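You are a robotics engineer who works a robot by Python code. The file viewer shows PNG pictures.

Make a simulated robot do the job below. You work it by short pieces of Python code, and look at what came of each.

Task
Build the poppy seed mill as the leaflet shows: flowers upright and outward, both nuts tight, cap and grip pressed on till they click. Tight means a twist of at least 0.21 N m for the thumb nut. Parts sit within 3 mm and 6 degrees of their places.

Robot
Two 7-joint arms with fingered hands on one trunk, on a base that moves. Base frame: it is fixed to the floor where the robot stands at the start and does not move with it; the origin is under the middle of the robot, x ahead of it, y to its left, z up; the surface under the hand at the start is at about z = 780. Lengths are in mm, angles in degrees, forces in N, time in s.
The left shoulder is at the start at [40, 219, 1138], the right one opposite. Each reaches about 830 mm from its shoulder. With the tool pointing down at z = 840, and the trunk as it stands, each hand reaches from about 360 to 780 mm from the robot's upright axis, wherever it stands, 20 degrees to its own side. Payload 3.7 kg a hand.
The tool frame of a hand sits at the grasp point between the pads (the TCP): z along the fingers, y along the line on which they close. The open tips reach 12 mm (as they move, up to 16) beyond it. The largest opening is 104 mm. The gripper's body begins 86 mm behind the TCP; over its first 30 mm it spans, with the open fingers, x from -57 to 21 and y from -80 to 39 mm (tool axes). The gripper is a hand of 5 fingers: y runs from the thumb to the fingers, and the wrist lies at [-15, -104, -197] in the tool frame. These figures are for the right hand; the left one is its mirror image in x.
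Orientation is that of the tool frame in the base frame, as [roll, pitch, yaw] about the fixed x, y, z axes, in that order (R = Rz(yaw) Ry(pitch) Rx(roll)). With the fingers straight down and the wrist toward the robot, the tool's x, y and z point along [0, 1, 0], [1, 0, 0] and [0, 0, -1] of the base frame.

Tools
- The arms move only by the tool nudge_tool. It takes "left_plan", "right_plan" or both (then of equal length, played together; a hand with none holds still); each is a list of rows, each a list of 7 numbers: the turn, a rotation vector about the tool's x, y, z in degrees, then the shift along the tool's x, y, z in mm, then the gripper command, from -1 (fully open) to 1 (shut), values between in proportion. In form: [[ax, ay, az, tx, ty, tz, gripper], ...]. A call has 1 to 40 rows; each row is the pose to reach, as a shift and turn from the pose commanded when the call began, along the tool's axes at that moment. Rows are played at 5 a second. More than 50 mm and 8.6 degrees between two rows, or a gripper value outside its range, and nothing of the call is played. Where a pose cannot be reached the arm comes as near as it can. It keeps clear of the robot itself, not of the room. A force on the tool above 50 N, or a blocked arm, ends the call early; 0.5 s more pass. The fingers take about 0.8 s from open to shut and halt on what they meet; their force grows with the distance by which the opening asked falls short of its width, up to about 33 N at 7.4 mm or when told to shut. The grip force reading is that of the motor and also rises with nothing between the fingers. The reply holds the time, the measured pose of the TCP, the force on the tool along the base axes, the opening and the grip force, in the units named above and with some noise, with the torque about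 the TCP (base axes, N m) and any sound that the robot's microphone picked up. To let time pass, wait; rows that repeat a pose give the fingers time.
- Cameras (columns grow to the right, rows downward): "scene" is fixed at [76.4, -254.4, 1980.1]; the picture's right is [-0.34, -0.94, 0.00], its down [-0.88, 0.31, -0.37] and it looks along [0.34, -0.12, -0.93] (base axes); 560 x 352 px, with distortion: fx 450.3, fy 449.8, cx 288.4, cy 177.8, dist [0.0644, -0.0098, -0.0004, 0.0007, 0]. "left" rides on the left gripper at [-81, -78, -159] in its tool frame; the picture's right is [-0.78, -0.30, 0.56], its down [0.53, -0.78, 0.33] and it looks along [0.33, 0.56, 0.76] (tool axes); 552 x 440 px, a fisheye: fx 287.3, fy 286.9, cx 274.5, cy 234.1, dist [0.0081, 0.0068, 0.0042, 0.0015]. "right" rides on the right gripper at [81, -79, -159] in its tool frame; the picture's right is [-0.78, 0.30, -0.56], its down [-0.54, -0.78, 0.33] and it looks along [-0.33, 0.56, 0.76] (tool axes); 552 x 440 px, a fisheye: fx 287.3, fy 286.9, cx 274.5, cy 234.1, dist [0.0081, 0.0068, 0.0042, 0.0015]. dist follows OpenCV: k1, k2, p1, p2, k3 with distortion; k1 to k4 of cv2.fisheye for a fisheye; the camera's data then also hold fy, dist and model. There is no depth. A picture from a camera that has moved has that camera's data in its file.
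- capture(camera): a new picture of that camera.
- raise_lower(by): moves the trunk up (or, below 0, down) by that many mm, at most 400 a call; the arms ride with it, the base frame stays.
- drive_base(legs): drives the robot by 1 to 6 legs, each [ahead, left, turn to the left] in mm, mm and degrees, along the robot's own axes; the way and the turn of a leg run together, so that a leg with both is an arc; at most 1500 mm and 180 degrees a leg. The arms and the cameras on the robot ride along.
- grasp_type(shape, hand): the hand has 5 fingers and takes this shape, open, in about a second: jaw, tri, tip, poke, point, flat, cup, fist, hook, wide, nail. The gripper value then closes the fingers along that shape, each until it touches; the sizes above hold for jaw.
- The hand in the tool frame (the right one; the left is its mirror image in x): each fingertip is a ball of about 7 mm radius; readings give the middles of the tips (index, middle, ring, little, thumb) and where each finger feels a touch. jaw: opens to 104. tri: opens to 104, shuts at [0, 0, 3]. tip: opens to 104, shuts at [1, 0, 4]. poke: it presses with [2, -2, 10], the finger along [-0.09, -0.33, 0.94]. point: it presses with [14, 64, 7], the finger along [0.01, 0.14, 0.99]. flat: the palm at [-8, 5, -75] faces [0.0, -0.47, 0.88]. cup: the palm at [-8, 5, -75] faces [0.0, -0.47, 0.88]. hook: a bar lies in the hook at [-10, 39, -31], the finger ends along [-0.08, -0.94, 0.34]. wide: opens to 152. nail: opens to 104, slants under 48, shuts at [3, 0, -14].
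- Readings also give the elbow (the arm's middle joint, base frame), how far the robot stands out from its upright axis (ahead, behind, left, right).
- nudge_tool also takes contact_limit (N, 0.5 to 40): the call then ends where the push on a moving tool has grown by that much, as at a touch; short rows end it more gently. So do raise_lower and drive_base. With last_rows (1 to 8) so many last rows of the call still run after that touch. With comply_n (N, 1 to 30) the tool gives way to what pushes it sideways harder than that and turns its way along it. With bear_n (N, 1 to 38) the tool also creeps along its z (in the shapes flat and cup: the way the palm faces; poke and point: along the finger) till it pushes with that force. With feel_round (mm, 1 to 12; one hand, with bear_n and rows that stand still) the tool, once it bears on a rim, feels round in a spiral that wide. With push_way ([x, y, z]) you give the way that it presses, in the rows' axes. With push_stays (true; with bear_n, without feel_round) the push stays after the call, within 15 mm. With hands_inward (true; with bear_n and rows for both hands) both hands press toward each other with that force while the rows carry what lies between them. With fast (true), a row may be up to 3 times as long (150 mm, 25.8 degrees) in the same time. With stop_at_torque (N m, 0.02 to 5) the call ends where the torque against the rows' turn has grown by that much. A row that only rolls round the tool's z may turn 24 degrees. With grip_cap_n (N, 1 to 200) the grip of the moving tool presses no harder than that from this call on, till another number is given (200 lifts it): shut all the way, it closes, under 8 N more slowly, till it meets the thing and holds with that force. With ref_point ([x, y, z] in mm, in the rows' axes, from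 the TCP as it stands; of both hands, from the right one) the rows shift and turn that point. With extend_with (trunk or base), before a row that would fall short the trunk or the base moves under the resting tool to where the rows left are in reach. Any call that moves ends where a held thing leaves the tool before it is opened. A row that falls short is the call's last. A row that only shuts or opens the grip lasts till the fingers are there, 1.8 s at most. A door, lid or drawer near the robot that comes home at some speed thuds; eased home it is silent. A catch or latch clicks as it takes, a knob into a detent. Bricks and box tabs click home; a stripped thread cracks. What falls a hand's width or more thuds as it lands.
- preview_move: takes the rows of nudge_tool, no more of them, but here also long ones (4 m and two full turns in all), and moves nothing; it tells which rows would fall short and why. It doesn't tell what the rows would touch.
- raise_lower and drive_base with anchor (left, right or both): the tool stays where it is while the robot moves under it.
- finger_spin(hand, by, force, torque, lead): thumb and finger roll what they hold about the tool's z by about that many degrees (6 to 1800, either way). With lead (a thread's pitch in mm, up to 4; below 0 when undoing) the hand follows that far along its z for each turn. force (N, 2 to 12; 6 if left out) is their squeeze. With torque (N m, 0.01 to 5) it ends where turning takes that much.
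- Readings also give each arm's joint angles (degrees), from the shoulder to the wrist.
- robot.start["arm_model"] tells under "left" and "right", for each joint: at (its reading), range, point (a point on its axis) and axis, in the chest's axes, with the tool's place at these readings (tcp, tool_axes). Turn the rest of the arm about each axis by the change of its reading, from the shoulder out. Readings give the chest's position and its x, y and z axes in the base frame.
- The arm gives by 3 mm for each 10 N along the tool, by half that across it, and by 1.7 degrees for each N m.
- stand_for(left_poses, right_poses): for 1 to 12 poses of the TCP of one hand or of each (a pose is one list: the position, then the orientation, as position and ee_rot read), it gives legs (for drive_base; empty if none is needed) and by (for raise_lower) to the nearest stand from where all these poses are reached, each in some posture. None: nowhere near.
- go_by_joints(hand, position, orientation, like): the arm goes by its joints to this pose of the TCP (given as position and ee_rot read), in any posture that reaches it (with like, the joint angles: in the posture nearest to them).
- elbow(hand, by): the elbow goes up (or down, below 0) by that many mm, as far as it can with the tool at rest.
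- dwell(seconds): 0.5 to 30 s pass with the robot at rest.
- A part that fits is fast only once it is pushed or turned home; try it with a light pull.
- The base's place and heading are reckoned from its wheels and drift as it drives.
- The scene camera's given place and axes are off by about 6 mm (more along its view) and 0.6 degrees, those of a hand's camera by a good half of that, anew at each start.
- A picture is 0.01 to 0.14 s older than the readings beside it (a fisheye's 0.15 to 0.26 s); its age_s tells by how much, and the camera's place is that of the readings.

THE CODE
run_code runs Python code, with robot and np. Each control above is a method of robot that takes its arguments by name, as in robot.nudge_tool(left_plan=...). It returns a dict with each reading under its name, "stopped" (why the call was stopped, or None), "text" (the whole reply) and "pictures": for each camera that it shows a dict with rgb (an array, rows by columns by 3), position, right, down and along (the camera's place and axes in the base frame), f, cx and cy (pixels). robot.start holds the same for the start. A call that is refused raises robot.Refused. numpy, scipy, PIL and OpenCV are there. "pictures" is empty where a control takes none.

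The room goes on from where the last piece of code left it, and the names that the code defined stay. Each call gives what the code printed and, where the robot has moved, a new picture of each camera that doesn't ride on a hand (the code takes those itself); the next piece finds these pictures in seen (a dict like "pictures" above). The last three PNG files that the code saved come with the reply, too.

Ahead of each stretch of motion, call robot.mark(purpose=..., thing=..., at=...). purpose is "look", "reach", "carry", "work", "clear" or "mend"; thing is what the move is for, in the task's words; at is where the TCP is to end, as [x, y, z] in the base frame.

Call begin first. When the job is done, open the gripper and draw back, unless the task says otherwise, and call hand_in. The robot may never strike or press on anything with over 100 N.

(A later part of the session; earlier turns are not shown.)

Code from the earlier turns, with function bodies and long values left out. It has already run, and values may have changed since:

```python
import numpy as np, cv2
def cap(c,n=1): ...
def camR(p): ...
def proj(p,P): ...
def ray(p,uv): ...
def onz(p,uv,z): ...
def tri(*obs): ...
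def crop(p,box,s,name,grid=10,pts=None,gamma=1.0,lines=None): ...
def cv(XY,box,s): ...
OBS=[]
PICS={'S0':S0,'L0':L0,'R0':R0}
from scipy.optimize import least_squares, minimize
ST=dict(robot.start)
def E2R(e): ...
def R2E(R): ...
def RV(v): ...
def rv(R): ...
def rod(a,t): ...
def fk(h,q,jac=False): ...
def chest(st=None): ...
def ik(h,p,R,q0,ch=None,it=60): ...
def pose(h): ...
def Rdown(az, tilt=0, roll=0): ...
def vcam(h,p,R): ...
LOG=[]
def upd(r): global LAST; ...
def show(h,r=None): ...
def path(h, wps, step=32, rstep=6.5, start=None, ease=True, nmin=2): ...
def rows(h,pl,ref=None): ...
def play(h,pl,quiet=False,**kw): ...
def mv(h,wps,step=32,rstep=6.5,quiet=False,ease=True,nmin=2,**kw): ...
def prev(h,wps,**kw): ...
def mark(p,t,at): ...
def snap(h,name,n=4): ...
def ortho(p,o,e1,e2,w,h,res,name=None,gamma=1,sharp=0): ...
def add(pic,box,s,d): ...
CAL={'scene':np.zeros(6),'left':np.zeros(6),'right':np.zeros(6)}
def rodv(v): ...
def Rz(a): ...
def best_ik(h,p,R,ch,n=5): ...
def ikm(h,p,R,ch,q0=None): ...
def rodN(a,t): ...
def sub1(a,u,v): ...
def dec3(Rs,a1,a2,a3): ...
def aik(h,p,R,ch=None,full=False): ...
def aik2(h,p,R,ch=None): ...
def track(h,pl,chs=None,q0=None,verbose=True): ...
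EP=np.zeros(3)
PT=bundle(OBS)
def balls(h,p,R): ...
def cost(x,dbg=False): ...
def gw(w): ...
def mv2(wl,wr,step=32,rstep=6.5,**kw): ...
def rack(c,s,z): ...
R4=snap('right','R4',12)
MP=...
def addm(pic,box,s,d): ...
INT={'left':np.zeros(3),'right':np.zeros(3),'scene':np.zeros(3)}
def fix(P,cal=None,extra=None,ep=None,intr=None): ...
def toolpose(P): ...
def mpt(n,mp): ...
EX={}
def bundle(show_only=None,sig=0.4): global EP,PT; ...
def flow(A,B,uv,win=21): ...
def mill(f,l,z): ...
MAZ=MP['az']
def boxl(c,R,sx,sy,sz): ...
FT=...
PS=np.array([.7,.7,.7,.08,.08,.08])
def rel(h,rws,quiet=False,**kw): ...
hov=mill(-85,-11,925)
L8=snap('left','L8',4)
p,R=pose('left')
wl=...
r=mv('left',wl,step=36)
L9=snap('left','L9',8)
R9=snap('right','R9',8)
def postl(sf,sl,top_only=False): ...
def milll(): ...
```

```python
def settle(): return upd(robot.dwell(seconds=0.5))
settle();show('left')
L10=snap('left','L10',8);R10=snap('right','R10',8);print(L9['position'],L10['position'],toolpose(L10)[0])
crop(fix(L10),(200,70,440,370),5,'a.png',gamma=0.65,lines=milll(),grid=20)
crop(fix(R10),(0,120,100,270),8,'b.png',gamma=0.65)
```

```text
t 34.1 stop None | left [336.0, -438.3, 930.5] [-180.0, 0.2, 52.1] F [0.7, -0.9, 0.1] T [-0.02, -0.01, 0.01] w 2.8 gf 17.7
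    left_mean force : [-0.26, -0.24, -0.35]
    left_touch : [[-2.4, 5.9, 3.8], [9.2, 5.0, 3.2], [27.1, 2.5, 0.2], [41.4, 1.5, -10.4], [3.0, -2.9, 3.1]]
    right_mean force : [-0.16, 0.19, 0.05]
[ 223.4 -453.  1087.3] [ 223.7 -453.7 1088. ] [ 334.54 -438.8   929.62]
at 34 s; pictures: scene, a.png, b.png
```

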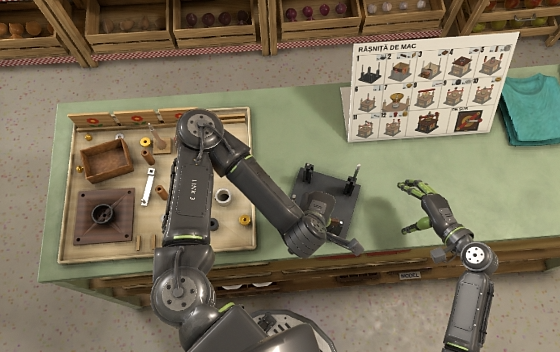

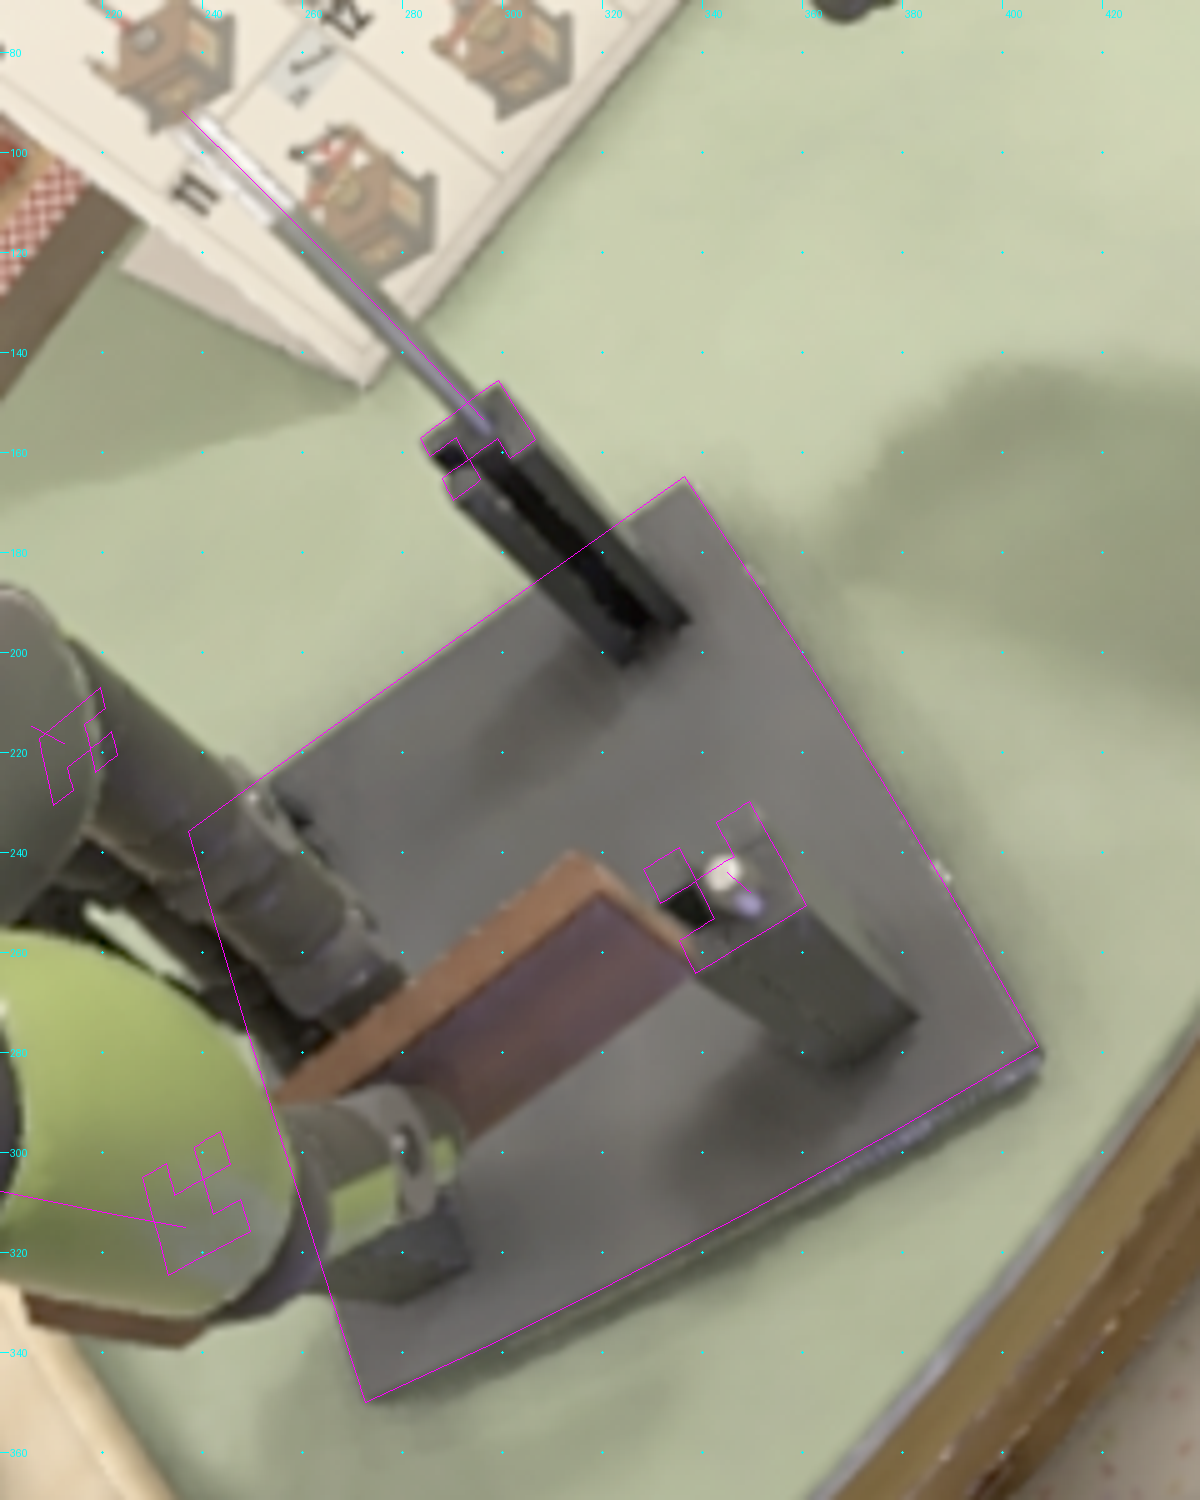

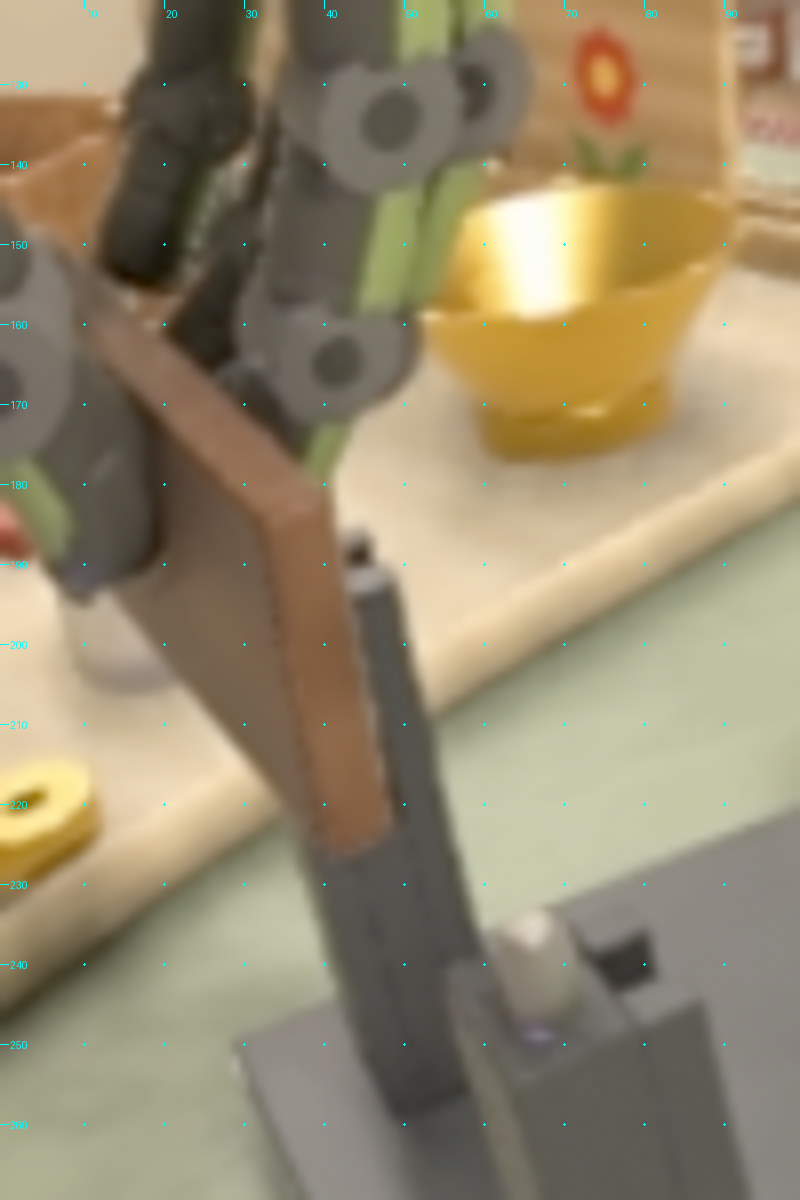

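```python
STALE={'L3':.4,'L4':1,'L6':3,'R1':1,'R2':.6,'R3':.4,'R4':.4}
class PSC:
    pass
addm('L10',(200,70),5,{'rr,-rr,zr':(190,118),'-rr,-rr,zn':(722,871),'hp,-hp,zp':(684,477),'-hp,-hp,zp':(1042,1047),'-hp,hp,zp':(366,1402),'-po,-po,zq':(803,907),'-po,-po,zp':(921,1017),'-po,-pi,zp':(850,1075),'-po,-pi,zq':(696,974),'pi,-po,zp':(693,622),'pi,-pi,zp':(624,669),'po,-po,zq':(496,383),'po,-pi,zq':(421,440),'-pi,-pi,zq':(642,871),'-po,pi,zp':(473,1266)})
print(flow(R4,R10,[(84,234),(190,200),(190,102),(214,266),(82,347),(126,165),(290,57),(242,217)]))
OBS[:]=[o for o in OBS if o[0]!='R10']
for o in list(OBS):
    if o[0]=='R4' and o[2][0]>55: OBS.append(('R10',o[1],o[2]+flow(R4,R10,[o[2]])[0]))
import types
src_ps=PS
def PSf(k): return np.array([.6,.6,.6,.07,.07,.07])*(1+4*STALE.get(k,0))
def bundle(show_only=None,sig=0.4):
    global EP,PT
    al=sorted({o[1] for o in OBS});mn=[n for n in al if n.startswith('m:')]
    names=[n for n in al if n not in mn and len({o[0] if PICS[o[0]]['name']!='scene' else 'S' for o in OBS if o[1]==n})>1]
    an=names+mn;obs=[o for o in OBS if o[1] in an];pn=sorted({o[0] for o in obs})
    X0=np.array([PT[n] if n in PT else tri(*[(fix(PICS[o[0]]),o[2]) for o in obs if o[1]==n])[0] for n in names])
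    by={k:([an.index(o[1]) for o in obs if o[0]==k],np.array([o[2] for o in obs if o[0]==k])) for k in pn}
    cams=['scene','left','right'];mc=[compile(n[2:],'','eval') for n in mn];MK=list(MP);o1=30+len(MK);o2=o1+6*len(pn);m0=np.array([MP[k] for k in MK])
    ft=[(PICS[k],toolpose(PICS[k])[0]+toolpose(PICS[k])[1]@t,uv) for k,t,uv in FT]
    def allX(x):
        mp=dict(zip(MK,x[30:o1]));A=np.array([eval(c,{},mp) for c in mc],float)@rodv([0,0,mp['az']]).T+[mp['cx'],mp['cy'],0]
        return np.vstack([x[o2:].reshape(-1,3),A])
    def res(x):
        cal={c:x[6*i:6*i+6] for i,c in enumerate(cams)};ep=x[18:21];it={c:x[21+3*i:24+3*i] for i,c in enumerate(cams)};ex_=x[o1:o2].reshape(-1,6);X=allX(x);r=[]
        for i,k in enumerate(pn):
            e=((proj(fix(PICS[k],cal,ex_[i],ep,it),X[by[k][0]])-by[k][1])/sig).ravel();r.append(e/(1+(e/2.5)**2)**.25)
            r.append(ex_[i]/(PSf(k) if PICS[k]['name']!='scene' else 0.01))
        for P,Xf,uv in ft: r.append((proj(fix(P,cal,None,ep,it),Xf)[0]-uv)/0.7)
        r+=[cal['scene']/[4,4,9,.4,.4,.4],cal['left']/[2,2,3,.25,.25,.25],cal['right']/[2,2,3,.25,.25,.25],ep/[5,5,1],x[21:30]/np.tile([.2,.5,.5],3),(x[30:o1]-m0)/20]
        return np.concatenate(r)
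    x=np.r_[[*CAL['scene'],*CAL['left'],*CAL['right']],EP,INT['scene'],INT['left'],INT['right'],m0,np.zeros(6*len(pn)),X0.ravel()]
    for it_ in range(6):
        r0=res(x);J=np.array([(res(x+1e-4*e)-r0)/1e-4 for e in np.eye(len(x))]).T;H=np.linalg.inv(J.T@J);dx=-H@J.T@r0
        while (res(x+dx)**2).sum()>(r0**2).sum() and np.abs(dx).max()>1e-4: dx/=2
        x=x+dx
    sd=np.sqrt(np.diag(H));EP=x[18:21];print('chi2',round((r0**2).sum()),'dof',len(r0)-len(x),'EP',EP)
    for i,c in enumerate(cams): CAL[c]=x[6*i:6*i+6];INT[c]=x[21+3*i:24+3*i];print(c,CAL[c],sd[6*i:6*i+6],INT[c])
    for i,k in enumerate(MK): MP[k]=float(x[30+i])
    print(' '.join('%s=%.1f(%.1f)'%(k,MP[k],sd[30+i]) for i,k in enumerate(MK)))
    for i,k in enumerate(pn): EX[k]=x[o1+6*i:o1+6+6*i]
    print('extra',{k:np.round(EX[k],1).tolist() for k in pn if np.abs(EX[k][:3]).max()>.6})
    PT=dict(zip(an,allX(x)))
    print('bad',[(o[0],o[1],np.round(e,1).tolist()) for o in obs for e in [proj(fix(PICS[o[0]],extra=EX[o[0]]),PT[o[1]])[0]-o[2]] if np.linalg.norm(e)>1.1])
    print('tips',[np.round(proj(fix(P),Xf)[0]-uv,1).tolist() for P,Xf,uv in ft])
    if show_only: print({n:PT[n].round(1).tolist() for n in names if show_only=='all' or any(n.startswith(s_) for s_ in show_only)})
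bundle('all');MAZ=MP['az']
def F(k): return fix(PICS[k],extra=EX.get(k))
def tomill(p): return Rz(MP['az']).T@(np.array(p)-mill(0,0,0))
def fitbox(obs,c0,az0,dims,sd=(.3,.5,.5),pri=(10,10,10,5,5,8)):
    # obs: (camera,(i,j,k) signs of the corner in the part's axes: across, left, up ; uv). pose in mill coordinates
    def corner(x,s): return mill(0,0,0)+Rz(MP['az'])@(x[:3]+Rz(az0)@rodv(x[3:6])@(np.array(s)*x[6:9]/2))
    x0=np.r_[c0,0,0,0,dims]
    def res(x): return np.concatenate([(proj(P,corner(x,s))[0]-uv)/0.4 for P,s,uv in obs]+[(x-x0)/np.r_[pri,sd]])
    s=least_squares(res,x0);x=s.x;e=np.sqrt(np.diag(np.linalg.inv(s.jac.T@s.jac)))
    print('centre',x[:3],'rot',x[3:6],'dims',x[6:],'sd',e,'res',(s.fun[:-9]*.4).round(1))
    return mill(0,0,0)+Rz(MP['az'])@x[:3],Rz(MP['az']+az0)@rodv(x[3:6]),x[6:]
A_=F('L10');B_=F('R10');ca=lambda xy:cv(xy,(200,70),5);cb=lambda xy:cv(xy,(0,120),8)
c,Rp,dims=fitbox([(A_,(1,-1,1),ca((573,849))),(A_,(-1,-1,1),ca((600,892))),(A_,(-1,-1,-1),ca((686,978))),(A_,(-1,1,-1),ca((187,1347))),(A_,(-1,1,1),ca((30,1322))),(B_,(-1,-1,1),cb((270,520))),(B_,(1,-1,1),cb((328,500))),(B_,(-1,-1,-1),cb((327,858))),(B_,(1,-1,-1),cb((392,838)))],[-82,-2,920],0,[6,110.5,35],sd=(1,2,2))
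```

```text
[[-0.4   0.02]
 [-0.39 -0.39]
 [-0.63 -0.04]
 [-0.52 -0.51]
 [-0.7  -0.75]
 [-0.33 -0.36]
 [-0.32 -0.15]
 [-0.45 -0.37]]
chi2 697 dof 391 EP [ 0.97 -0.9  -0.05]
scene [  5.15  -0.03 -10.93  -0.    -0.01  -0.22] [2.57 2.62 3.1  0.13 0.12 0.1 ] [-0.08 -0.18  0.02]
left [-0.6  -1.77 -5.89 -0.01  0.18  0.12] [0.48 0.47 1.39 0.12 0.13 0.09] [-0.07 -0.2  -0.21]
right [-1.42 -0.28 -1.72 -0.12  0.12 -0.13] [0.88 0.85 1.3  0.11 0.11 0.08] [-0.15  0.02  0.07]
cx=409.5(0.9) cy=-478.0(0.6) az=-37.8(0.1) hp=89.1(0.2) zp=794.6(1.4) zt=782.7(1.4) po=70.2(0.2) pi=48.8(0.1) zq=879.8(1.2) rr=63.0(0.2) zr=981.0(1.2) zn=891.0(1.2) g1=56.0(0.3) g2=63.5(0.3) gb=55.8(0.2) zl=843.7(1.3)
extra {'L4': [-0.8, 0.4, 0.5, 0.1, 0.1, 0.2], 'L6': [0.5, -1.7, 2.7, -0.0, -0.3, -0.1], 'R1': [-1.9, -0.8, 2.6, -0.0, 0.0, -0.1], 'R2': [-0.4, 1.0, -0.3, 0.1, -0.3, -0.0]}
bad [('R0', 'm:rr,rr,zn', [1.3, -0.0]), ('R4', 'm:pi,pi,zq', [-1.5, 0.1]), ('R1', 'm:-pi,pi,zq', [-0.4, 1.2]), ('R4', 'linRf', [-1.6, -0.3]), ('L10', 'm:rr,-rr,zr', [-1.1, -0.3]), ('L10', 'm:-po,-pi,zp', [-2.8, -1.3]), ('R10', 'm:-po,-po,zq', [-4.7, 9.4]), ('R10', 'm:rr,rr,zn', [6.9, 0.5]), ('R10', 'm:pi,pi,zq', [-1.6, 0.1]), ('R10', 'm:pi,pi,zp', [-0.6, 1.5]), ('R10', 'linRf', [33.9, 5.4])]
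tips [[-0.9, -0.3], [-0.1, -0.6], [1.2, -0.0], [0.1, 0.9]]
{'blk': [453.8, -176.1, 808.8], 'br_far': [734.7, -153.7, 795.6], 'br_mid': [645.4, -146.1, 796.2], 'br_near': [557.1, -138.8, 794.9], 'crhub': [660.9, -56.6, 803.9], 'fl1': [853.6, 58.1, 835.2], 'fl2': [819.6, -61.5, 835.8], 'fl3': [786.7, -181.2, 835.7], 'lBL': [567.9, -624.4, 783.0], 'lBR': [455.3, -1025.5, 789.1], 'lTL': [712.9, -662.6, 1044.0], 'lTR': [600.5, -1066.1, 1046.3], 'linRb': [744.5, -356.1, 822.6], 'linRf': [738.5, -354.5, 823.7], 'nut1': [760.7, -60.7, 799.3], 'nut2': [437.3, -262.8, 800.0], 'rimFR': [770.9, -377.4, 794.5], 'rimNR': [358.1, -265.3, 793.2], 'shaft': [733.8, -104.7, 928.3], 'sp1': [697.8, -61.4, 852.0], 'sp2': [580.3, -72.5, 851.7], 'tp_fl': [657.7, 138.7, 793.3], 'tp_fr': [624.5, 17.6, 792.5], 'tp_nl': [536.7, 173.0, 791.8], 'tp_nr': [502.7, 50.6, 793.3], 'w1L': [870.9, 110.2, 868.0], 'w1R': [841.9, 2.9, 869.0], 'w2L': [837.2, -10.6, 870.3], 'w2R': [809.7, -115.5, 869.3], 'w3L': [803.8, -130.2, 870.3], 'w3R': [777.6, -235.5, 867.8], 'wash': [518.4, -57.3, 789.0], 'wash2': [807.2, 8.2, 787.6]}
centre [-83.57  -2.19 922.15] rot [4.15 1.65 9.15] dims [  6.75 103.96  36.75] sd [0.24 0.38 0.45 0.56 0.43 0.32 0.24 0.74 0.4 ] res [-0.1  0.9 -0.3 -0.4  1.1 -0.  -0.7  0.5  0.4 -0.4 -0.5  0.2  0.4 -0.4  0.8  0.4 -0.1 -0.6]
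at 34 s; pictures: none, as the robot has not moved
```

```python
OBS[:]=[o for o in OBS if (o[0],o[1]) not in[('R10','m:-po,-po,zq'),('R10','m:rr,rr,zn'),('R10','linRf'),('L10','m:-po,-pi,zp'),('R10','m:pi,pi,zq'),('R4','m:pi,pi,zq'),('R10','m:pi,pi,zp')]]
bundle();MAZ=MP['az']
from scipy.ndimage import map_coordinates
def prof(P,uv,nn,rng_):
    if 'fl' not in P: P['fl']=(P['rgb'].astype(np.float32)/255)**0.7*255
    s=np.arange(-rng_-1,rng_+1.01,0.25);X=uv[:,None,:]+nn[:,None,:]*s[None,:,None];tt=nn[:,::-1]*[1,-1];v=0
    for o in(-.7,0,.7):
        Y=X+o*tt[:,None,:];v=v+cv2.remap(P['fl'],Y[...,0].astype(np.float32),Y[...,1].astype(np.float32),cv2.INTER_CUBIC)/3
    g=np.linalg.norm(v[:,4:]-v[:,:-4],axis=2);return s[2:-2],g
def edgefit(model,x0,sd,rngs=(3,2,1.5,1.2),pts=None,gmin=5,verbose=True):
    # model(x)-> list of (camera, Nx3 polyline)
    x=np.array(x0,float);sd=np.array(sd,float)
    for rg in rngs:
        T=[]
        for P,X in model(x):
            uv=proj(P,X);t=np.gradient(uv,axis=0);nn=t[:,::-1]*[1,-1];nn/=np.linalg.norm(nn,axis=1)[:,None]+1e-9
            s,g=prof(P,uv,nn,rg);gg=g*np.exp(-.5*(s/(rg*1.2))**2);pk=np.zeros_like(g,bool);pk[:,1:-1]=(g[:,1:-1]>=g[:,2:])&(g[:,1:-1]>=g[:,:-2]);gg=gg*pk
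            i=np.clip(gg.argmax(1),1,len(s)-2);k=np.arange(len(i));a_,b_,c_=g[k,i-1],g[k,i],g[k,i+1]
            off=s[i]+0.25*np.clip(0.5*(a_-c_)/np.minimum(a_-2*b_+c_,-1e-6),-1,1);sp=np.linalg.norm(t,axis=1)
            w=(gg.max(1)>0)*(b_>gmin)*np.minimum(1,b_/15)*np.sqrt(np.minimum(1,sp/4))*((uv>2)&(uv<[P['rgb'].shape[1]-3,P['rgb'].shape[0]-3])).all(1);T.append((uv+nn*off[:,None],nn,w))
        def res(x):
            r=[((proj(P,X)-u)*nn).sum(1)*w/0.5 for (P,X),(u,nn,w) in zip(model(x),T)]
            if pts: r+=[(proj(P,X)[0]-uv)/0.5 for P,X,uv in pts(x)]
            r=np.concatenate(r);return np.r_[r/(1+(r/1.2)**2)**.35,(x-x0)/sd]
        for it in range(5):
            r0=res(x);J=np.array([(res(x+1e-4*e)-r0)/1e-4 for e in np.eye(len(x))]).T;H=np.linalg.inv(J.T@J);dx=-H@J.T@r0
            while (res(x+dx)**2).sum()>(r0**2).sum() and np.abs(dx).max()>1e-4: dx/=2
            x=x+dx
    if verbose:
        print('x',x,'sd',np.sqrt(np.diag(H)))
        print('  edge res',[('%.1f/%.1f/%d'%(np.mean(e[w>0]),np.std(e[w>0]),(w>0).sum()) if (w>0).any() else '-') for (P,X),(u,nn,w) in zip(model(x),T) for e in [((proj(P,X)-u)*nn).sum(1)]])
    return x
def seg(a_,b_,t0=0.05,t1=0.95,n=12): return np.array(a_)+np.linspace(t0,t1,n)[:,None]*(np.array(b_)-np.array(a_))
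def boxC(x,az0): 
    Rr=Rz(MP['az']+az0)@rodv(x[3:6]);c=mill(*x[:3]);return (lambda *s:c+Rr@(np.array(s)*x[6:9]/2)),c,Rr
A_=F('L10');B_=F('R10')
def model(x):
    C,_,_=boxC(x,0)
    return [(A_,seg(C(1,-1,1),C(1,1,1),.02,.3)),(A_,seg(C(-1,-1,1),C(-1,1,1),.02,.4)),(A_,seg(C(-1,-1,-1),C(-1,1,-1),.02,.36)),(A_,seg(C(-1,1,1),C(-1,1,-1),.1,.9)),(A_,seg(C(1,-1,1),C(1,-1,-1),.1,.6)),
      (B_,seg(C(1,-1,1),C(1,1,1),.02,.6)),(B_,seg(C(-1,-1,1),C(-1,1,1),.02,.6)),(B_,seg(C(-1,-1,-1),C(-1,1,-1),.1,.55)),(B_,seg(C(1,-1,1),C(1,-1,-1))),(B_,seg(C(-1,-1,1),C(-1,-1,-1))),(B_,seg(C(1,-1,-1),C(-1,-1,-1),.25,.75,4))]
def pts(x):
    C,_,_=boxC(x,0);return [(A_,C(-1,1,-1),ca((190,1348))),(A_,C(-1,-1,-1),ca((686,978)))]
x=edgefit(model,[-83.5,-2,922,4,1.6,9,6.7,105,36.7],[10,10,10,5,5,5,1,5,2],pts=pts)
C,c,Rp=boxC(x,0)
crop(A_,(195,225,370,350),6,'a.png',gamma=0.65,lines=boxl(c,Rp,*x[6:9]));crop(B_,(0,135,70,235),8,'b.png',gamma=0.65,lines=boxl(c,Rp,*x[6:9]))
```

```text
chi2 265 dof 377 EP [ 0.74 -0.85 -0.06]
scene [  5.26   0.16 -10.59   0.01  -0.02  -0.24] [2.57 2.62 3.1  0.13 0.12 0.1 ] [-0.08 -0.19  0.02]
left [-0.58 -1.89 -6.15 -0.03  0.18  0.1 ] [0.48 0.47 1.39 0.12 0.13 0.09] [-0.09 -0.19 -0.23]
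right [-1.34 -0.17 -1.62 -0.08  0.1  -0.13] [0.88 0.85 1.3  0.11 0.11 0.08] [-0.17  0.04  0.1 ]
cx=409.3(0.9) cy=-477.9(0.6) az=-37.8(0.1) hp=89.0(0.2) zp=795.0(1.4) zt=783.0(1.4) po=70.1(0.2) pi=48.7(0.1) zq=880.0(1.2) rr=63.0(0.2) zr=981.1(1.2) zn=891.1(1.2) g1=56.0(0.3) g2=63.4(0.3) gb=55.7(0.2) zl=843.9(1.3)
extra {'L4': [-0.7, -0.0, 0.3, -0.0, 0.0, 0.2], 'L6': [1.3, -1.7, 3.2, -0.0, -0.4, -0.3], 'R1': [-2.1, -0.9, 2.6, -0.0, 0.1, -0.1], 'R2': [-0.5, 0.9, -0.3, 0.1, -0.3, -0.0], 'R3': [0.3, 0.4, -0.7, 0.0, -0.0, -0.0]}
bad [('R0', 'm:rr,rr,zn', [1.3, -0.0]), ('R1', 'm:-pi,pi,zq', [-0.4, 1.2]), ('R4', 'linRf', [-1.3, 0.3]), ('L10', 'm:rr,-rr,zr', [-1.1, -0.2])]
tips [[-0.9, -0.3], [-0.1, -0.7], [1.2, -0.0], [0.1, 0.9]]
x [-83.15  -0.95 921.27   3.64   1.01   9.18   7.18 104.91  37.01] sd [0.47 0.98 1.02 1.16 0.57 0.64 0.13 1.52 0.65]
  edge res ['-0.1/0.4/12', '0.0/0.1/12', '0.0/0.1/12', '0.1/0.1/12', '-0.2/0.6/10', '0.2/0.5/12', '-0.1/0.3/12', '-0.0/0.1/12', '-0.0/0.4/12', '0.1/0.3/12', '-0.0/0.1/4']
at 34 s; pictures: a.png, b.png
```

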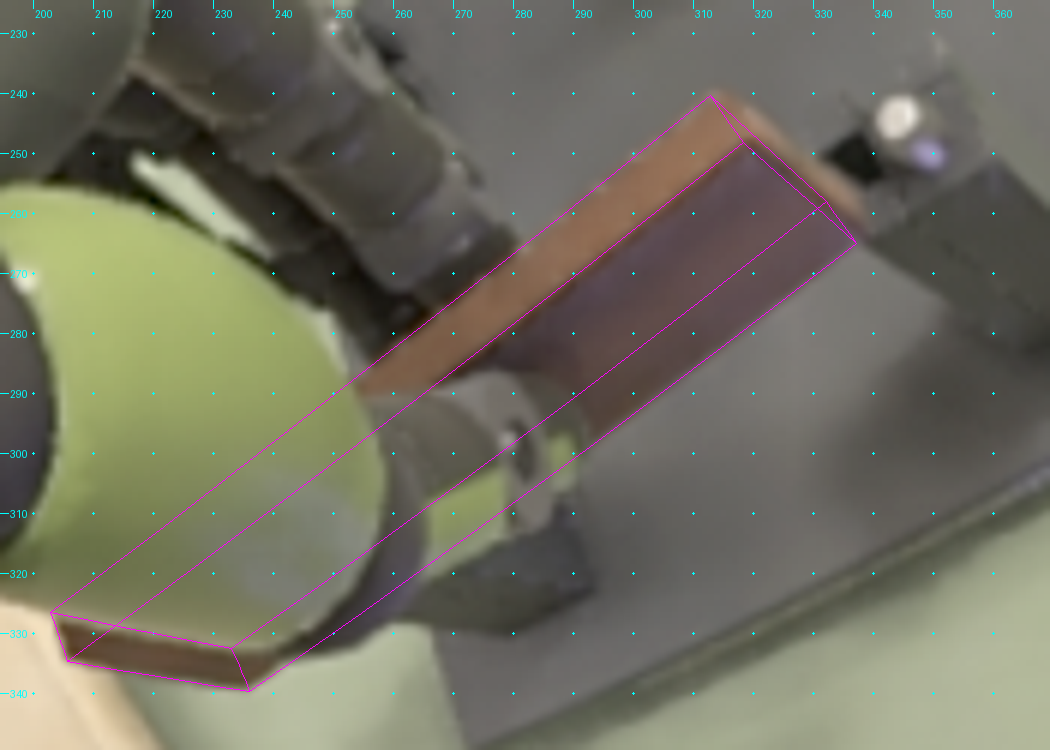

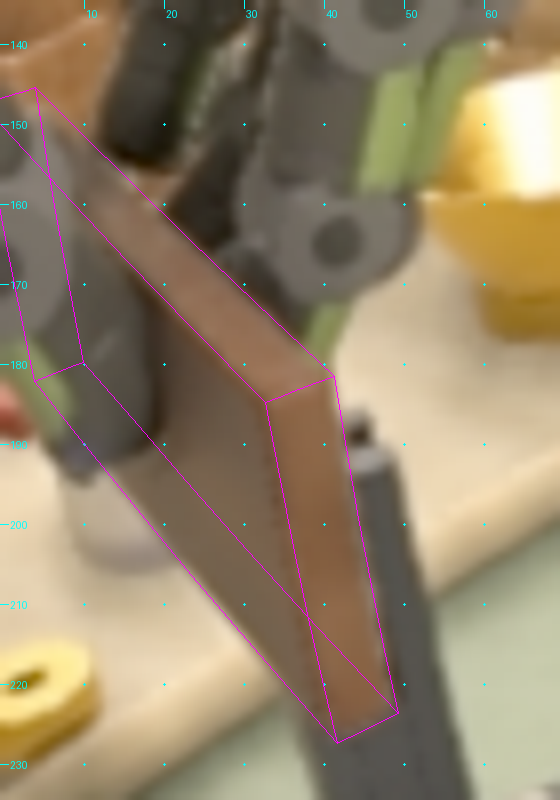

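```python
def model(x):
    C,_,_=boxC(x,0)
    return [(A_,seg(C(1,-1,1),C(1,1,1),.02,.3)),(A_,seg(C(-1,-1,1),C(-1,1,1),.02,.4)),(A_,seg(C(-1,-1,-1),C(-1,1,-1),.02,.36)),(A_,seg(C(-1,1,1),C(-1,1,-1),.1,.9)),(A_,seg(C(1,-1,1),C(1,-1,-1),.1,.6)),(A_,seg(C(-1,-1,1),C(-1,-1,-1),.1,.8)),
      (B_,seg(C(1,-1,1),C(1,1,1),.02,.6)),(B_,seg(C(-1,-1,1),C(-1,1,1),.02,.6)),(B_,seg(C(-1,-1,-1),C(-1,1,-1),.1,.55)),(B_,seg(C(1,-1,1),C(1,-1,-1))),(B_,seg(C(-1,-1,1),C(-1,-1,-1))),(B_,seg(C(1,-1,-1),C(-1,-1,-1),.25,.75,4))]
for wd,s_ in((107,5),(109,.3)):
    x=edgefit(model,[-83.,-1.5,921,3,1,9,7,wd,37],[10,10,10,5,5,5,.5,s_,2],pts=pts)
C,c,Rp=boxC(x,0)
def cur(h='left'):
    # best guess of the tool pose at rest: mean of the TCP reading and the camera's
    p,R=pose(h);p2,R2_=toolpose(cap(h));return (p+p2)/2,R@rodv(rv(R.T@R2_)/2)
def carry_to(c,Rp,c2,Rp2,h='left'):
    p,R=pose(h);D=Rp2@Rp.T;return c2+D@(p-c),D@R
tp,tR=carry_to(c,Rp,mill(-59.7,0,880+18.5+6),Rz(MAZ));print(tomill(tp),R2E(tR))
r=mv('left',[(tp+[0,0,8],tR),(tp,tR)],step=9,rstep=3);settle()
L11=snap('left','L11',8);R11=snap('right','R11',8)
c1=mill(-59.7,0,904.5);LL=boxl(c1,Rz(MAZ),7,109,37)+milll()
crop(fix(L11,extra=EX['L10']),(195,215,385,350),6,'a.png',gamma=0.65,lines=LL);crop(fix(R11,extra=EX['R10']),(0,140,100,265),8,'b.png',gamma=0.65,lines=LL)
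```

```text
x [-82.96  -1.38 920.99   1.96   1.58   8.34   7.16 108.31  36.12] sd [0.39 0.76 0.81 0.93 0.53 0.54 0.13 1.45 0.58]
  edge res ['-0.1/0.4/12', '0.0/0.1/12', '0.1/0.2/12', '0.1/0.1/12', '-0.4/0.1/12', '0.2/0.2/12', '0.1/0.3/12', '0.1/0.4/12', '0.0/0.1/12', '0.0/0.4/12', '0.1/0.3/12', '0.0/0.1/4']
x [-82.79  -1.04 920.59   1.48   1.72   8.11   7.19 108.98  35.96] sd [0.15 0.22 0.35 0.42 0.44 0.16 0.12 0.29 0.48]
  edge res ['-0.1/0.4/12', '0.0/0.2/12', '0.1/0.2/12', '0.1/0.2/12', '-0.4/0.1/12', '0.2/0.1/12', '0.1/0.4/12', '-0.0/0.2/11', '0.0/0.1/12', '0.1/0.4/12', '0.1/0.3/12', '0.0/0.1/4']
[-61.13 -12.27 914.72] [178.17   1.55  43.97]
t 35.6 stop None | left [353.2, -448.9, 915.0] [177.9, 1.4, 43.9] F [0.0, -0.2, -0.2] T [0.03, -0.03, 0.0] w 1.3 gf 18.0
    left_touch : [[-7.3, 4.7, 4.8], [10.8, 3.6, 2.4], [27.3, 3.1, 0.0], [41.9, 2.6, -8.6], [-0.4, -2.8, 3.3]]
    left joints allow a turn about the tool's z of : [70.0, -280.0]
at 36 s; pictures: scene, a.png, b.png
```

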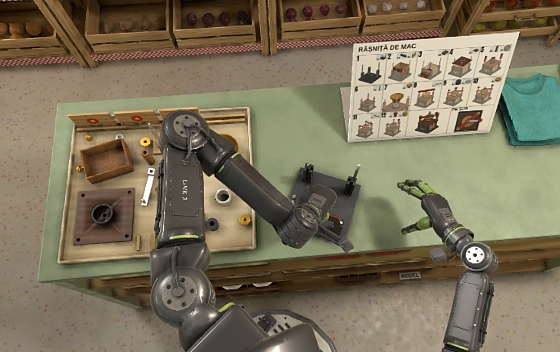

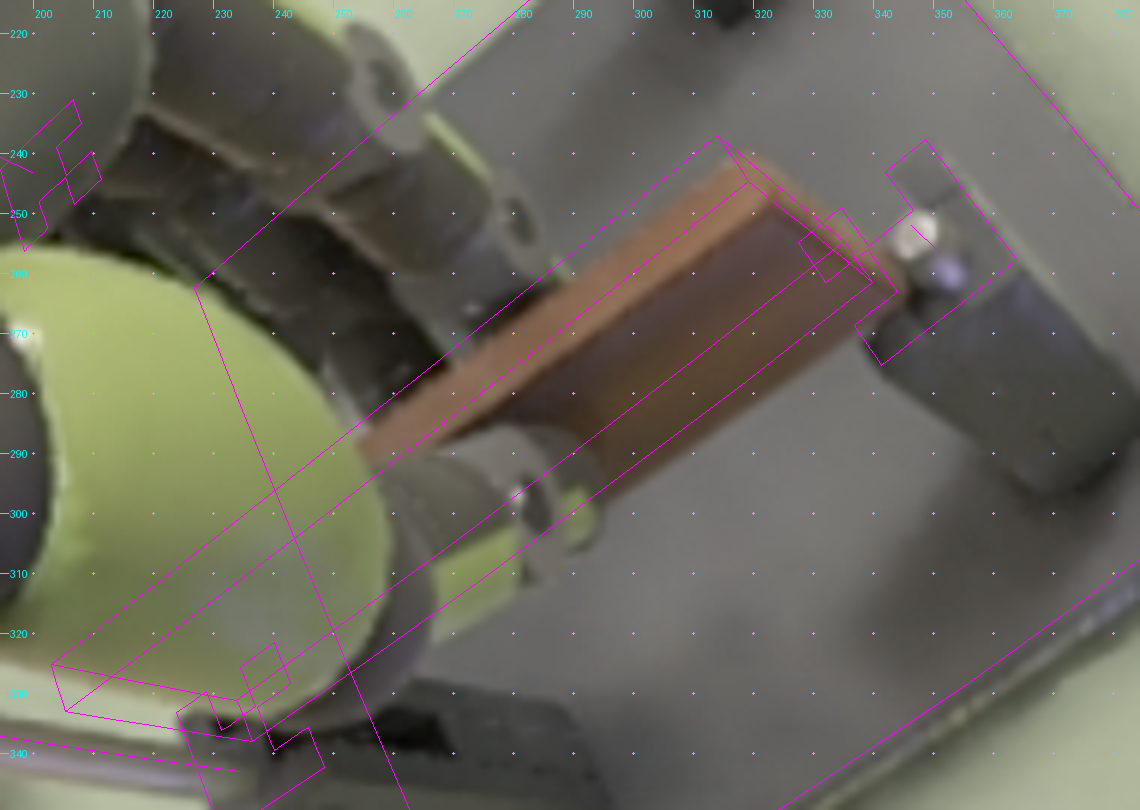

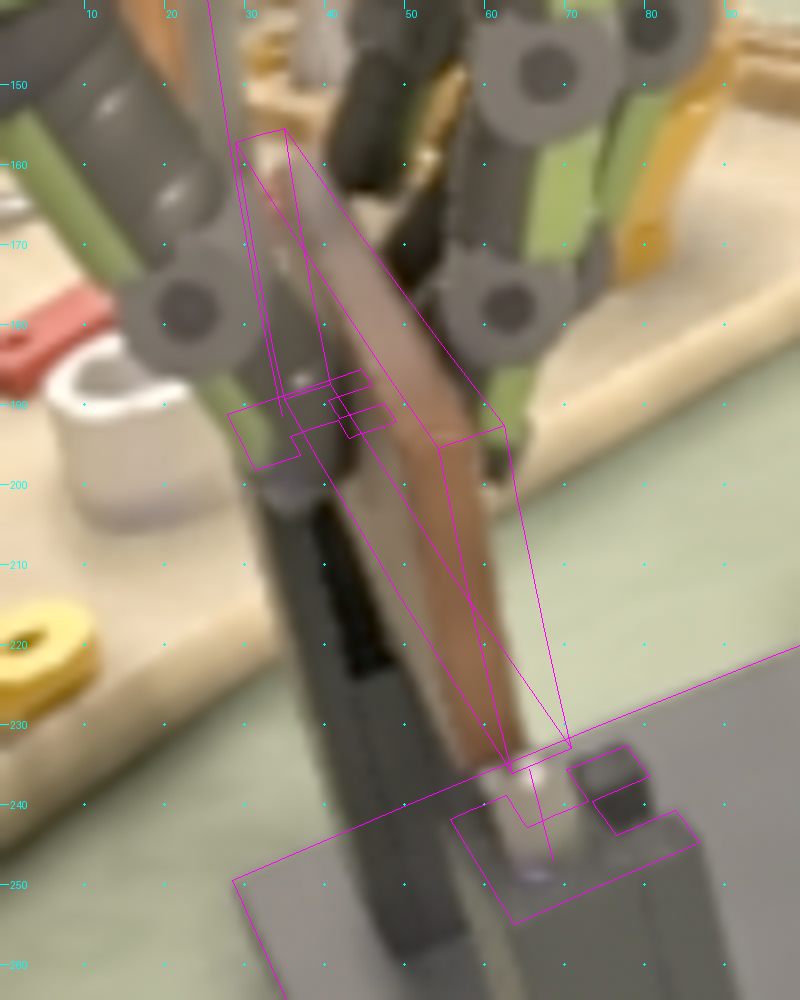

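```python
for l in LOG[-5:]: print(l['t'],l['left_fingertips'],l['left_grip_width'],l['left_wrist_force'])
def mill_edges(P,vis):
    m=MP;E_={}
    for nm,(sf,sl) in dict(FL=(-1,1),FR=(-1,-1),BL=(1,1),BR=(1,-1)).items():
        for a_ in('po','pi'):
            for b_ in('po','pi'): E_[nm+a_[1]+b_[1]]=(mill(sf*m[a_],sl*m[b_],m['zp']),mill(sf*m[a_],sl*m[b_],m['zq']))
    h=m['hp']
    for z in('zp','zt'):
        E_['F'+z]=(mill(-h,-h,m[z]),mill(-h,h,m[z]));E_['B'+z]=(mill(h,-h,m[z]),mill(h,h,m[z]));E_['R'+z]=(mill(-h,-h,m[z]),mill(h,-h,m[z]));E_['L'+z]=(mill(-h,h,m[z]),mill(h,h,m[z]))
    return [seg(*E_[v[0]],*v[1:]) if not isinstance(v,str) else seg(*E_[v]) for v in vis]
def regcam(k,vis,pts=None,x0=None,sd=(.8,.8,.8,.08,.08,.08),rngs=(2.5,1.5,1.2)):
    P=PICS[k];E_=mill_edges(P,vis);P['fl']=(P['rgb'].astype(np.float32)/255)**0.7*255
    def mo(x): Q=fix(P,extra=x);return [(Q,e) for e in E_]
    def pp(x): Q=fix(P,extra=x);return [(Q,mpt('m:'+n,MP),uv) for n,uv in pts.items()]
    EX[k]=edgefit(mo,np.zeros(6) if x0 is None else x0,sd,pts=pp if pts else None,rngs=rngs);return F(k)
VR=['Rzt','Rzp',('Fzt',.05,.7),'BRoo','BRii','BLio',('BLoi',.3,.9),('Bzp',.25,.6),'FRio',('FRoi',.1,.9)]
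B_=regcam('R11',VR,x0=EX['R10'])
A_=regcam('L11',['Fzt',('Rzp',.05,.9),('Bzp',.25,.55),'FRoo','BRio','BRii',('FLoo',.05,.6),'FRoi'],pts={'-rr,-rr,zn':cv((914,234),(195,215),6)})
def model(x):
    C,_,_=boxC(x,0)
    return [(A_,seg(C(1,-1,1),C(1,1,1),.02,.45)),(A_,seg(C(-1,-1,1),C(-1,1,1),.02,.4)),(A_,seg(C(-1,-1,-1),C(-1,1,-1),.08,.4)),(A_,seg(C(1,-1,1),C(1,-1,-1),.1,.8)),(A_,seg(C(-1,-1,1),C(-1,-1,-1),.1,.8)),
      (B_,seg(C(1,-1,1),C(1,1,1),.02,.8)),(B_,seg(C(-1,-1,1),C(-1,1,1),.02,.6)),(B_,seg(C(-1,-1,-1),C(-1,1,-1),.1,.55)),(B_,seg(C(1,-1,1),C(1,-1,-1),.3,.9)),(B_,seg(C(-1,-1,1),C(-1,-1,-1)))]
ca=lambda xy:cv(xy,(195,215),6);cb=lambda xy:cv(xy,(0,140),8)
c,Rp,dims=fitbox([(A_,(1,-1,1),ca((746,148))),(A_,(-1,-1,1),ca((776,197))),(A_,(-1,-1,-1),ca((906,296))),(B_,(-1,-1,1),cb((400,452))),(B_,(1,-1,1),cb((470,432))),(B_,(-1,-1,-1),cb((460,775))),(B_,(1,1,1),cb((310,150)))],[-60,0,904],0,[7.1,109,36],sd=(.1,.1,.2))
x=edgefit(model,np.r_[tomill(c),rv(Rz(MAZ).T@Rp),7.1,109,36],[10,10,10,5,5,5,.1,.1,.3])
C,c,Rp=boxC(x,0);LL=boxl(c,Rp,*x[6:9])
crop(A_,(195,215,385,350),6,'a.png',gamma=0.65,lines=LL);crop(B_,(10,140,90,255),8,'b.png',gamma=0.65,lines=LL)
```

```text
29.2 [[-7.1, 8.7, 4.1], [10.6, 8.8, 3.0], [27.1, 7.5, -0.2], [41.8, 6.1, -13.5], [-1.0, -8.1, 2.4]] 2.2 [-1.1, 0.6, -0.2]
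33.6 [[-0.7, 10.6, 4.9], [10.9, 8.7, 4.1], [27.1, 7.5, -0.2], [41.8, 6.1, -13.5], [1.4, -7.9, 3.3]] 2.2 [0.7, 0.1, -0.1]
34.1 [[-2.0, 9.5, 4.0], [10.9, 8.7, 4.1], [26.9, 8.2, 0.1], [41.8, 6.1, -13.5], [1.4, -7.9, 3.3]] 2.8 [0.7, -0.9, 0.1]
35.6 [[-8.7, 9.3, 5.2], [11.4, 10.0, 3.8], [28.2, 8.3, 0.1], [41.8, 6.1, -13.5], [0.0, -8.0, 3.1]] 1.3 [0.0, -0.2, -0.2]
36.1 [[-8.7, 9.3, 5.2], [11.4, 10.0, 3.8], [28.2, 8.3, 0.1], [41.8, 6.1, -13.5], [0.0, -8.0, 3.1]] 1.3 [-0.4, -0.1, -0.1]
x [ 0.56 -0.2  -0.42 -0.04  0.09  0.06] sd [0.38 0.41 0.43 0.07 0.06 0.06]
  edge res ['-0.1/0.1/12', '0.2/0.1/12', '0.3/0.8/12', '0.1/0.2/12', '-0.5/0.1/12', '-0.1/0.3/12', '0.1/0.1/12', '0.1/0.7/4', '0.3/0.1/12', '-1.1/0.5/12']
x [-0.79 -0.97  2.    0.06 -0.08  0.03] sd [0.4  0.36 0.36 0.06 0.06 0.07]
  edge res ['0.0/0.1/10', '0.5/0.2/12', '0.0/0.1/11', '0.1/0.2/12', '0.2/0.2/12', '-0.5/0.1/12', '-0.1/0.2/12', '-1.1/0.1/8']
centre [-60.73  -2.56 905.41] rot [-2.32  2.24 -3.49] dims [  7.1  108.99  35.68] sd [0.25 0.18 0.25 0.23 0.46 0.25 0.09 0.1  0.18] res [ 0.1  0.2 -0.1  0.3  0.8  0.5  0.2 -0.6  0.1 -0.5  1.   0.3 -0.1 -0.3]
x [-59.8   -2.83 905.49  -3.3    1.98  -4.76   7.18 109.    35.68] sd [0.27 0.18 0.55 0.65 0.31 0.31 0.08 0.1  0.27]
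  edge res ['-0.1/0.3/12', '-0.2/0.1/12', '0.2/0.1/12', '-0.3/0.3/12', '0.2/0.2/12', '0.1/0.4/12', '0.4/0.3/12', '-1.1/0.2/10', '-0.1/0.1/12', '0.3/0.4/12']
at 36 s; pictures: a.png, b.png
```

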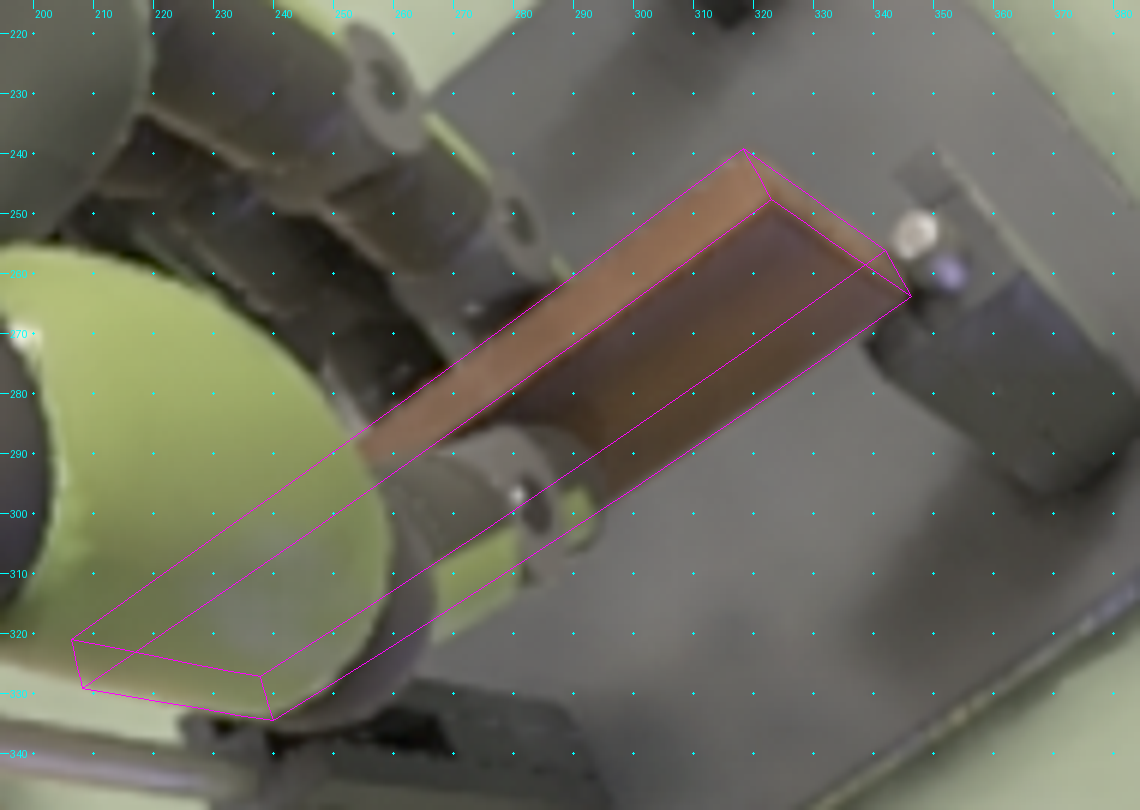

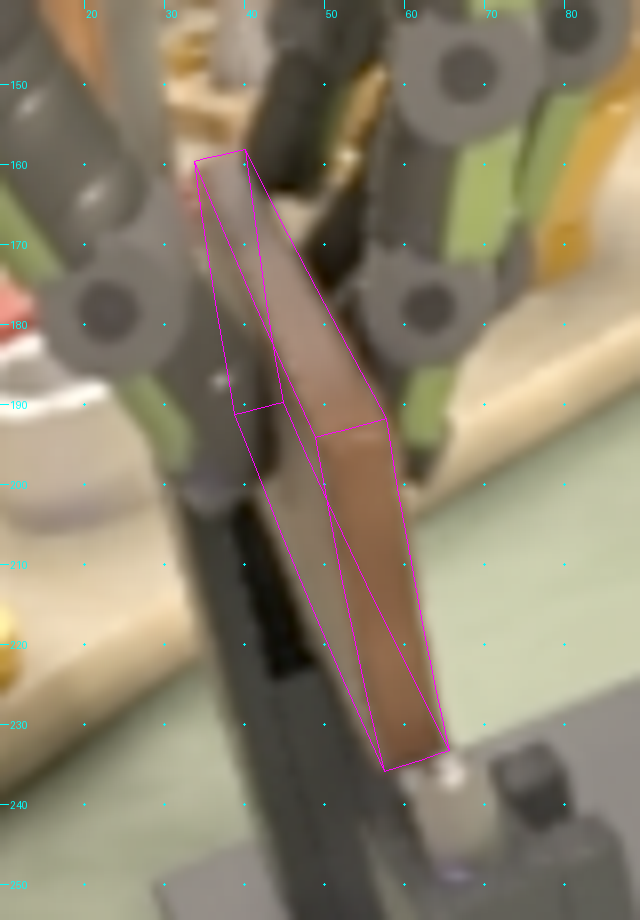

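```python
tp,tR=carry_to(c,Rp,mill(-59.7,0,880+18+4),Rz(MAZ));print(tomill(tp),R2E(tR))
r=mv('left',[(tp,tR)],step=2,rstep=1.6);settle();print(ST['left_fingertips'])
L12=snap('left','L12',8);R12=snap('right','R12',8)
VL=['Fzt',('Rzp',.05,.9),('Bzp',.25,.55),'FRoo','BRio','BRii',('FLoo',.05,.6),'FRoi']
B_=regcam('R12',VR,x0=EX['R11']);A_=regcam('L12',VL,x0=EX['L11']*.5)
x=edgefit(model,[-59.7,0,902,0,0,0,7.1,109,36],[10,10,10,5,5,5,.1,.1,.3])
C,c,Rp=boxC(x,0);LL=boxl(c,Rp,*x[6:9])+milll()
crop(A_,(195,215,385,350),6,'a.png',gamma=0.65,lines=LL);crop(B_,(10,140,90,255),8,'b.png',gamma=0.65,lines=LL)
```

```text
[-62.73  -9.44 910.17] [176.47  -2.09  48.67]
t 37.3 stop None | left [354.5, -447.7, 909.7] [176.6, -2.3, 48.7] F [-0.9, 1.2, 0.0] T [-0.01, 0.03, -0.01] w 2.5 gf 17.6
    left_touch : [[-4.9, 5.6, 3.9], [10.5, 4.2, 2.7], [27.9, 1.8, 0.2], None, [0.2, -2.7, 3.0]]
    left joints allow a turn about the tool's z of : [80.0, -270.0]
[[-8.2, 8.2, 4.4], [11.7, 9.2, 3.9], [27.8, 8.4, 0.0], [41.8, 6.1, -13.5], [-0.5, -8.1, 3.3]]
x [ 0.32 -0.38 -0.55 -0.04  0.1   0.07] sd [0.38 0.41 0.42 0.07 0.06 0.06]
  edge res ['-0.1/0.1/12', '0.2/0.1/12', '-0.0/0.6/12', '0.1/0.2/12', '-0.5/0.2/12', '0.0/0.4/12', '0.1/0.1/12', '0.0/0.8/4', '0.3/0.1/12', '-1.1/0.4/12']
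x [-0.43 -0.82  1.25  0.04 -0.07  0.06] sd [0.41 0.37 0.36 0.06 0.07 0.06]
  edge res ['-0.1/0.5/12', '0.6/0.3/12', '0.0/0.2/11', '0.1/0.2/12', '0.0/0.1/12', '-0.4/0.2/12', '0.1/0.2/12', '-0.8/0.2/8']
x [-59.65  -0.76 903.11  -0.62  -2.83  -3.72   7.18 109.    35.77] sd [0.28 0.18 0.58 0.7  0.28 0.3  0.08 0.1  0.28]
  edge res ['-0.1/0.3/11', '-0.2/0.3/12', '0.2/0.1/12', '-0.2/0.5/12', '0.1/0.1/12', '0.4/0.3/11', '0.1/0.5/12', '-1.0/0.2/10', '-0.0/0.1/12', '0.0/0.3/12']
at 38 s; pictures: scene, a.png, b.png
```

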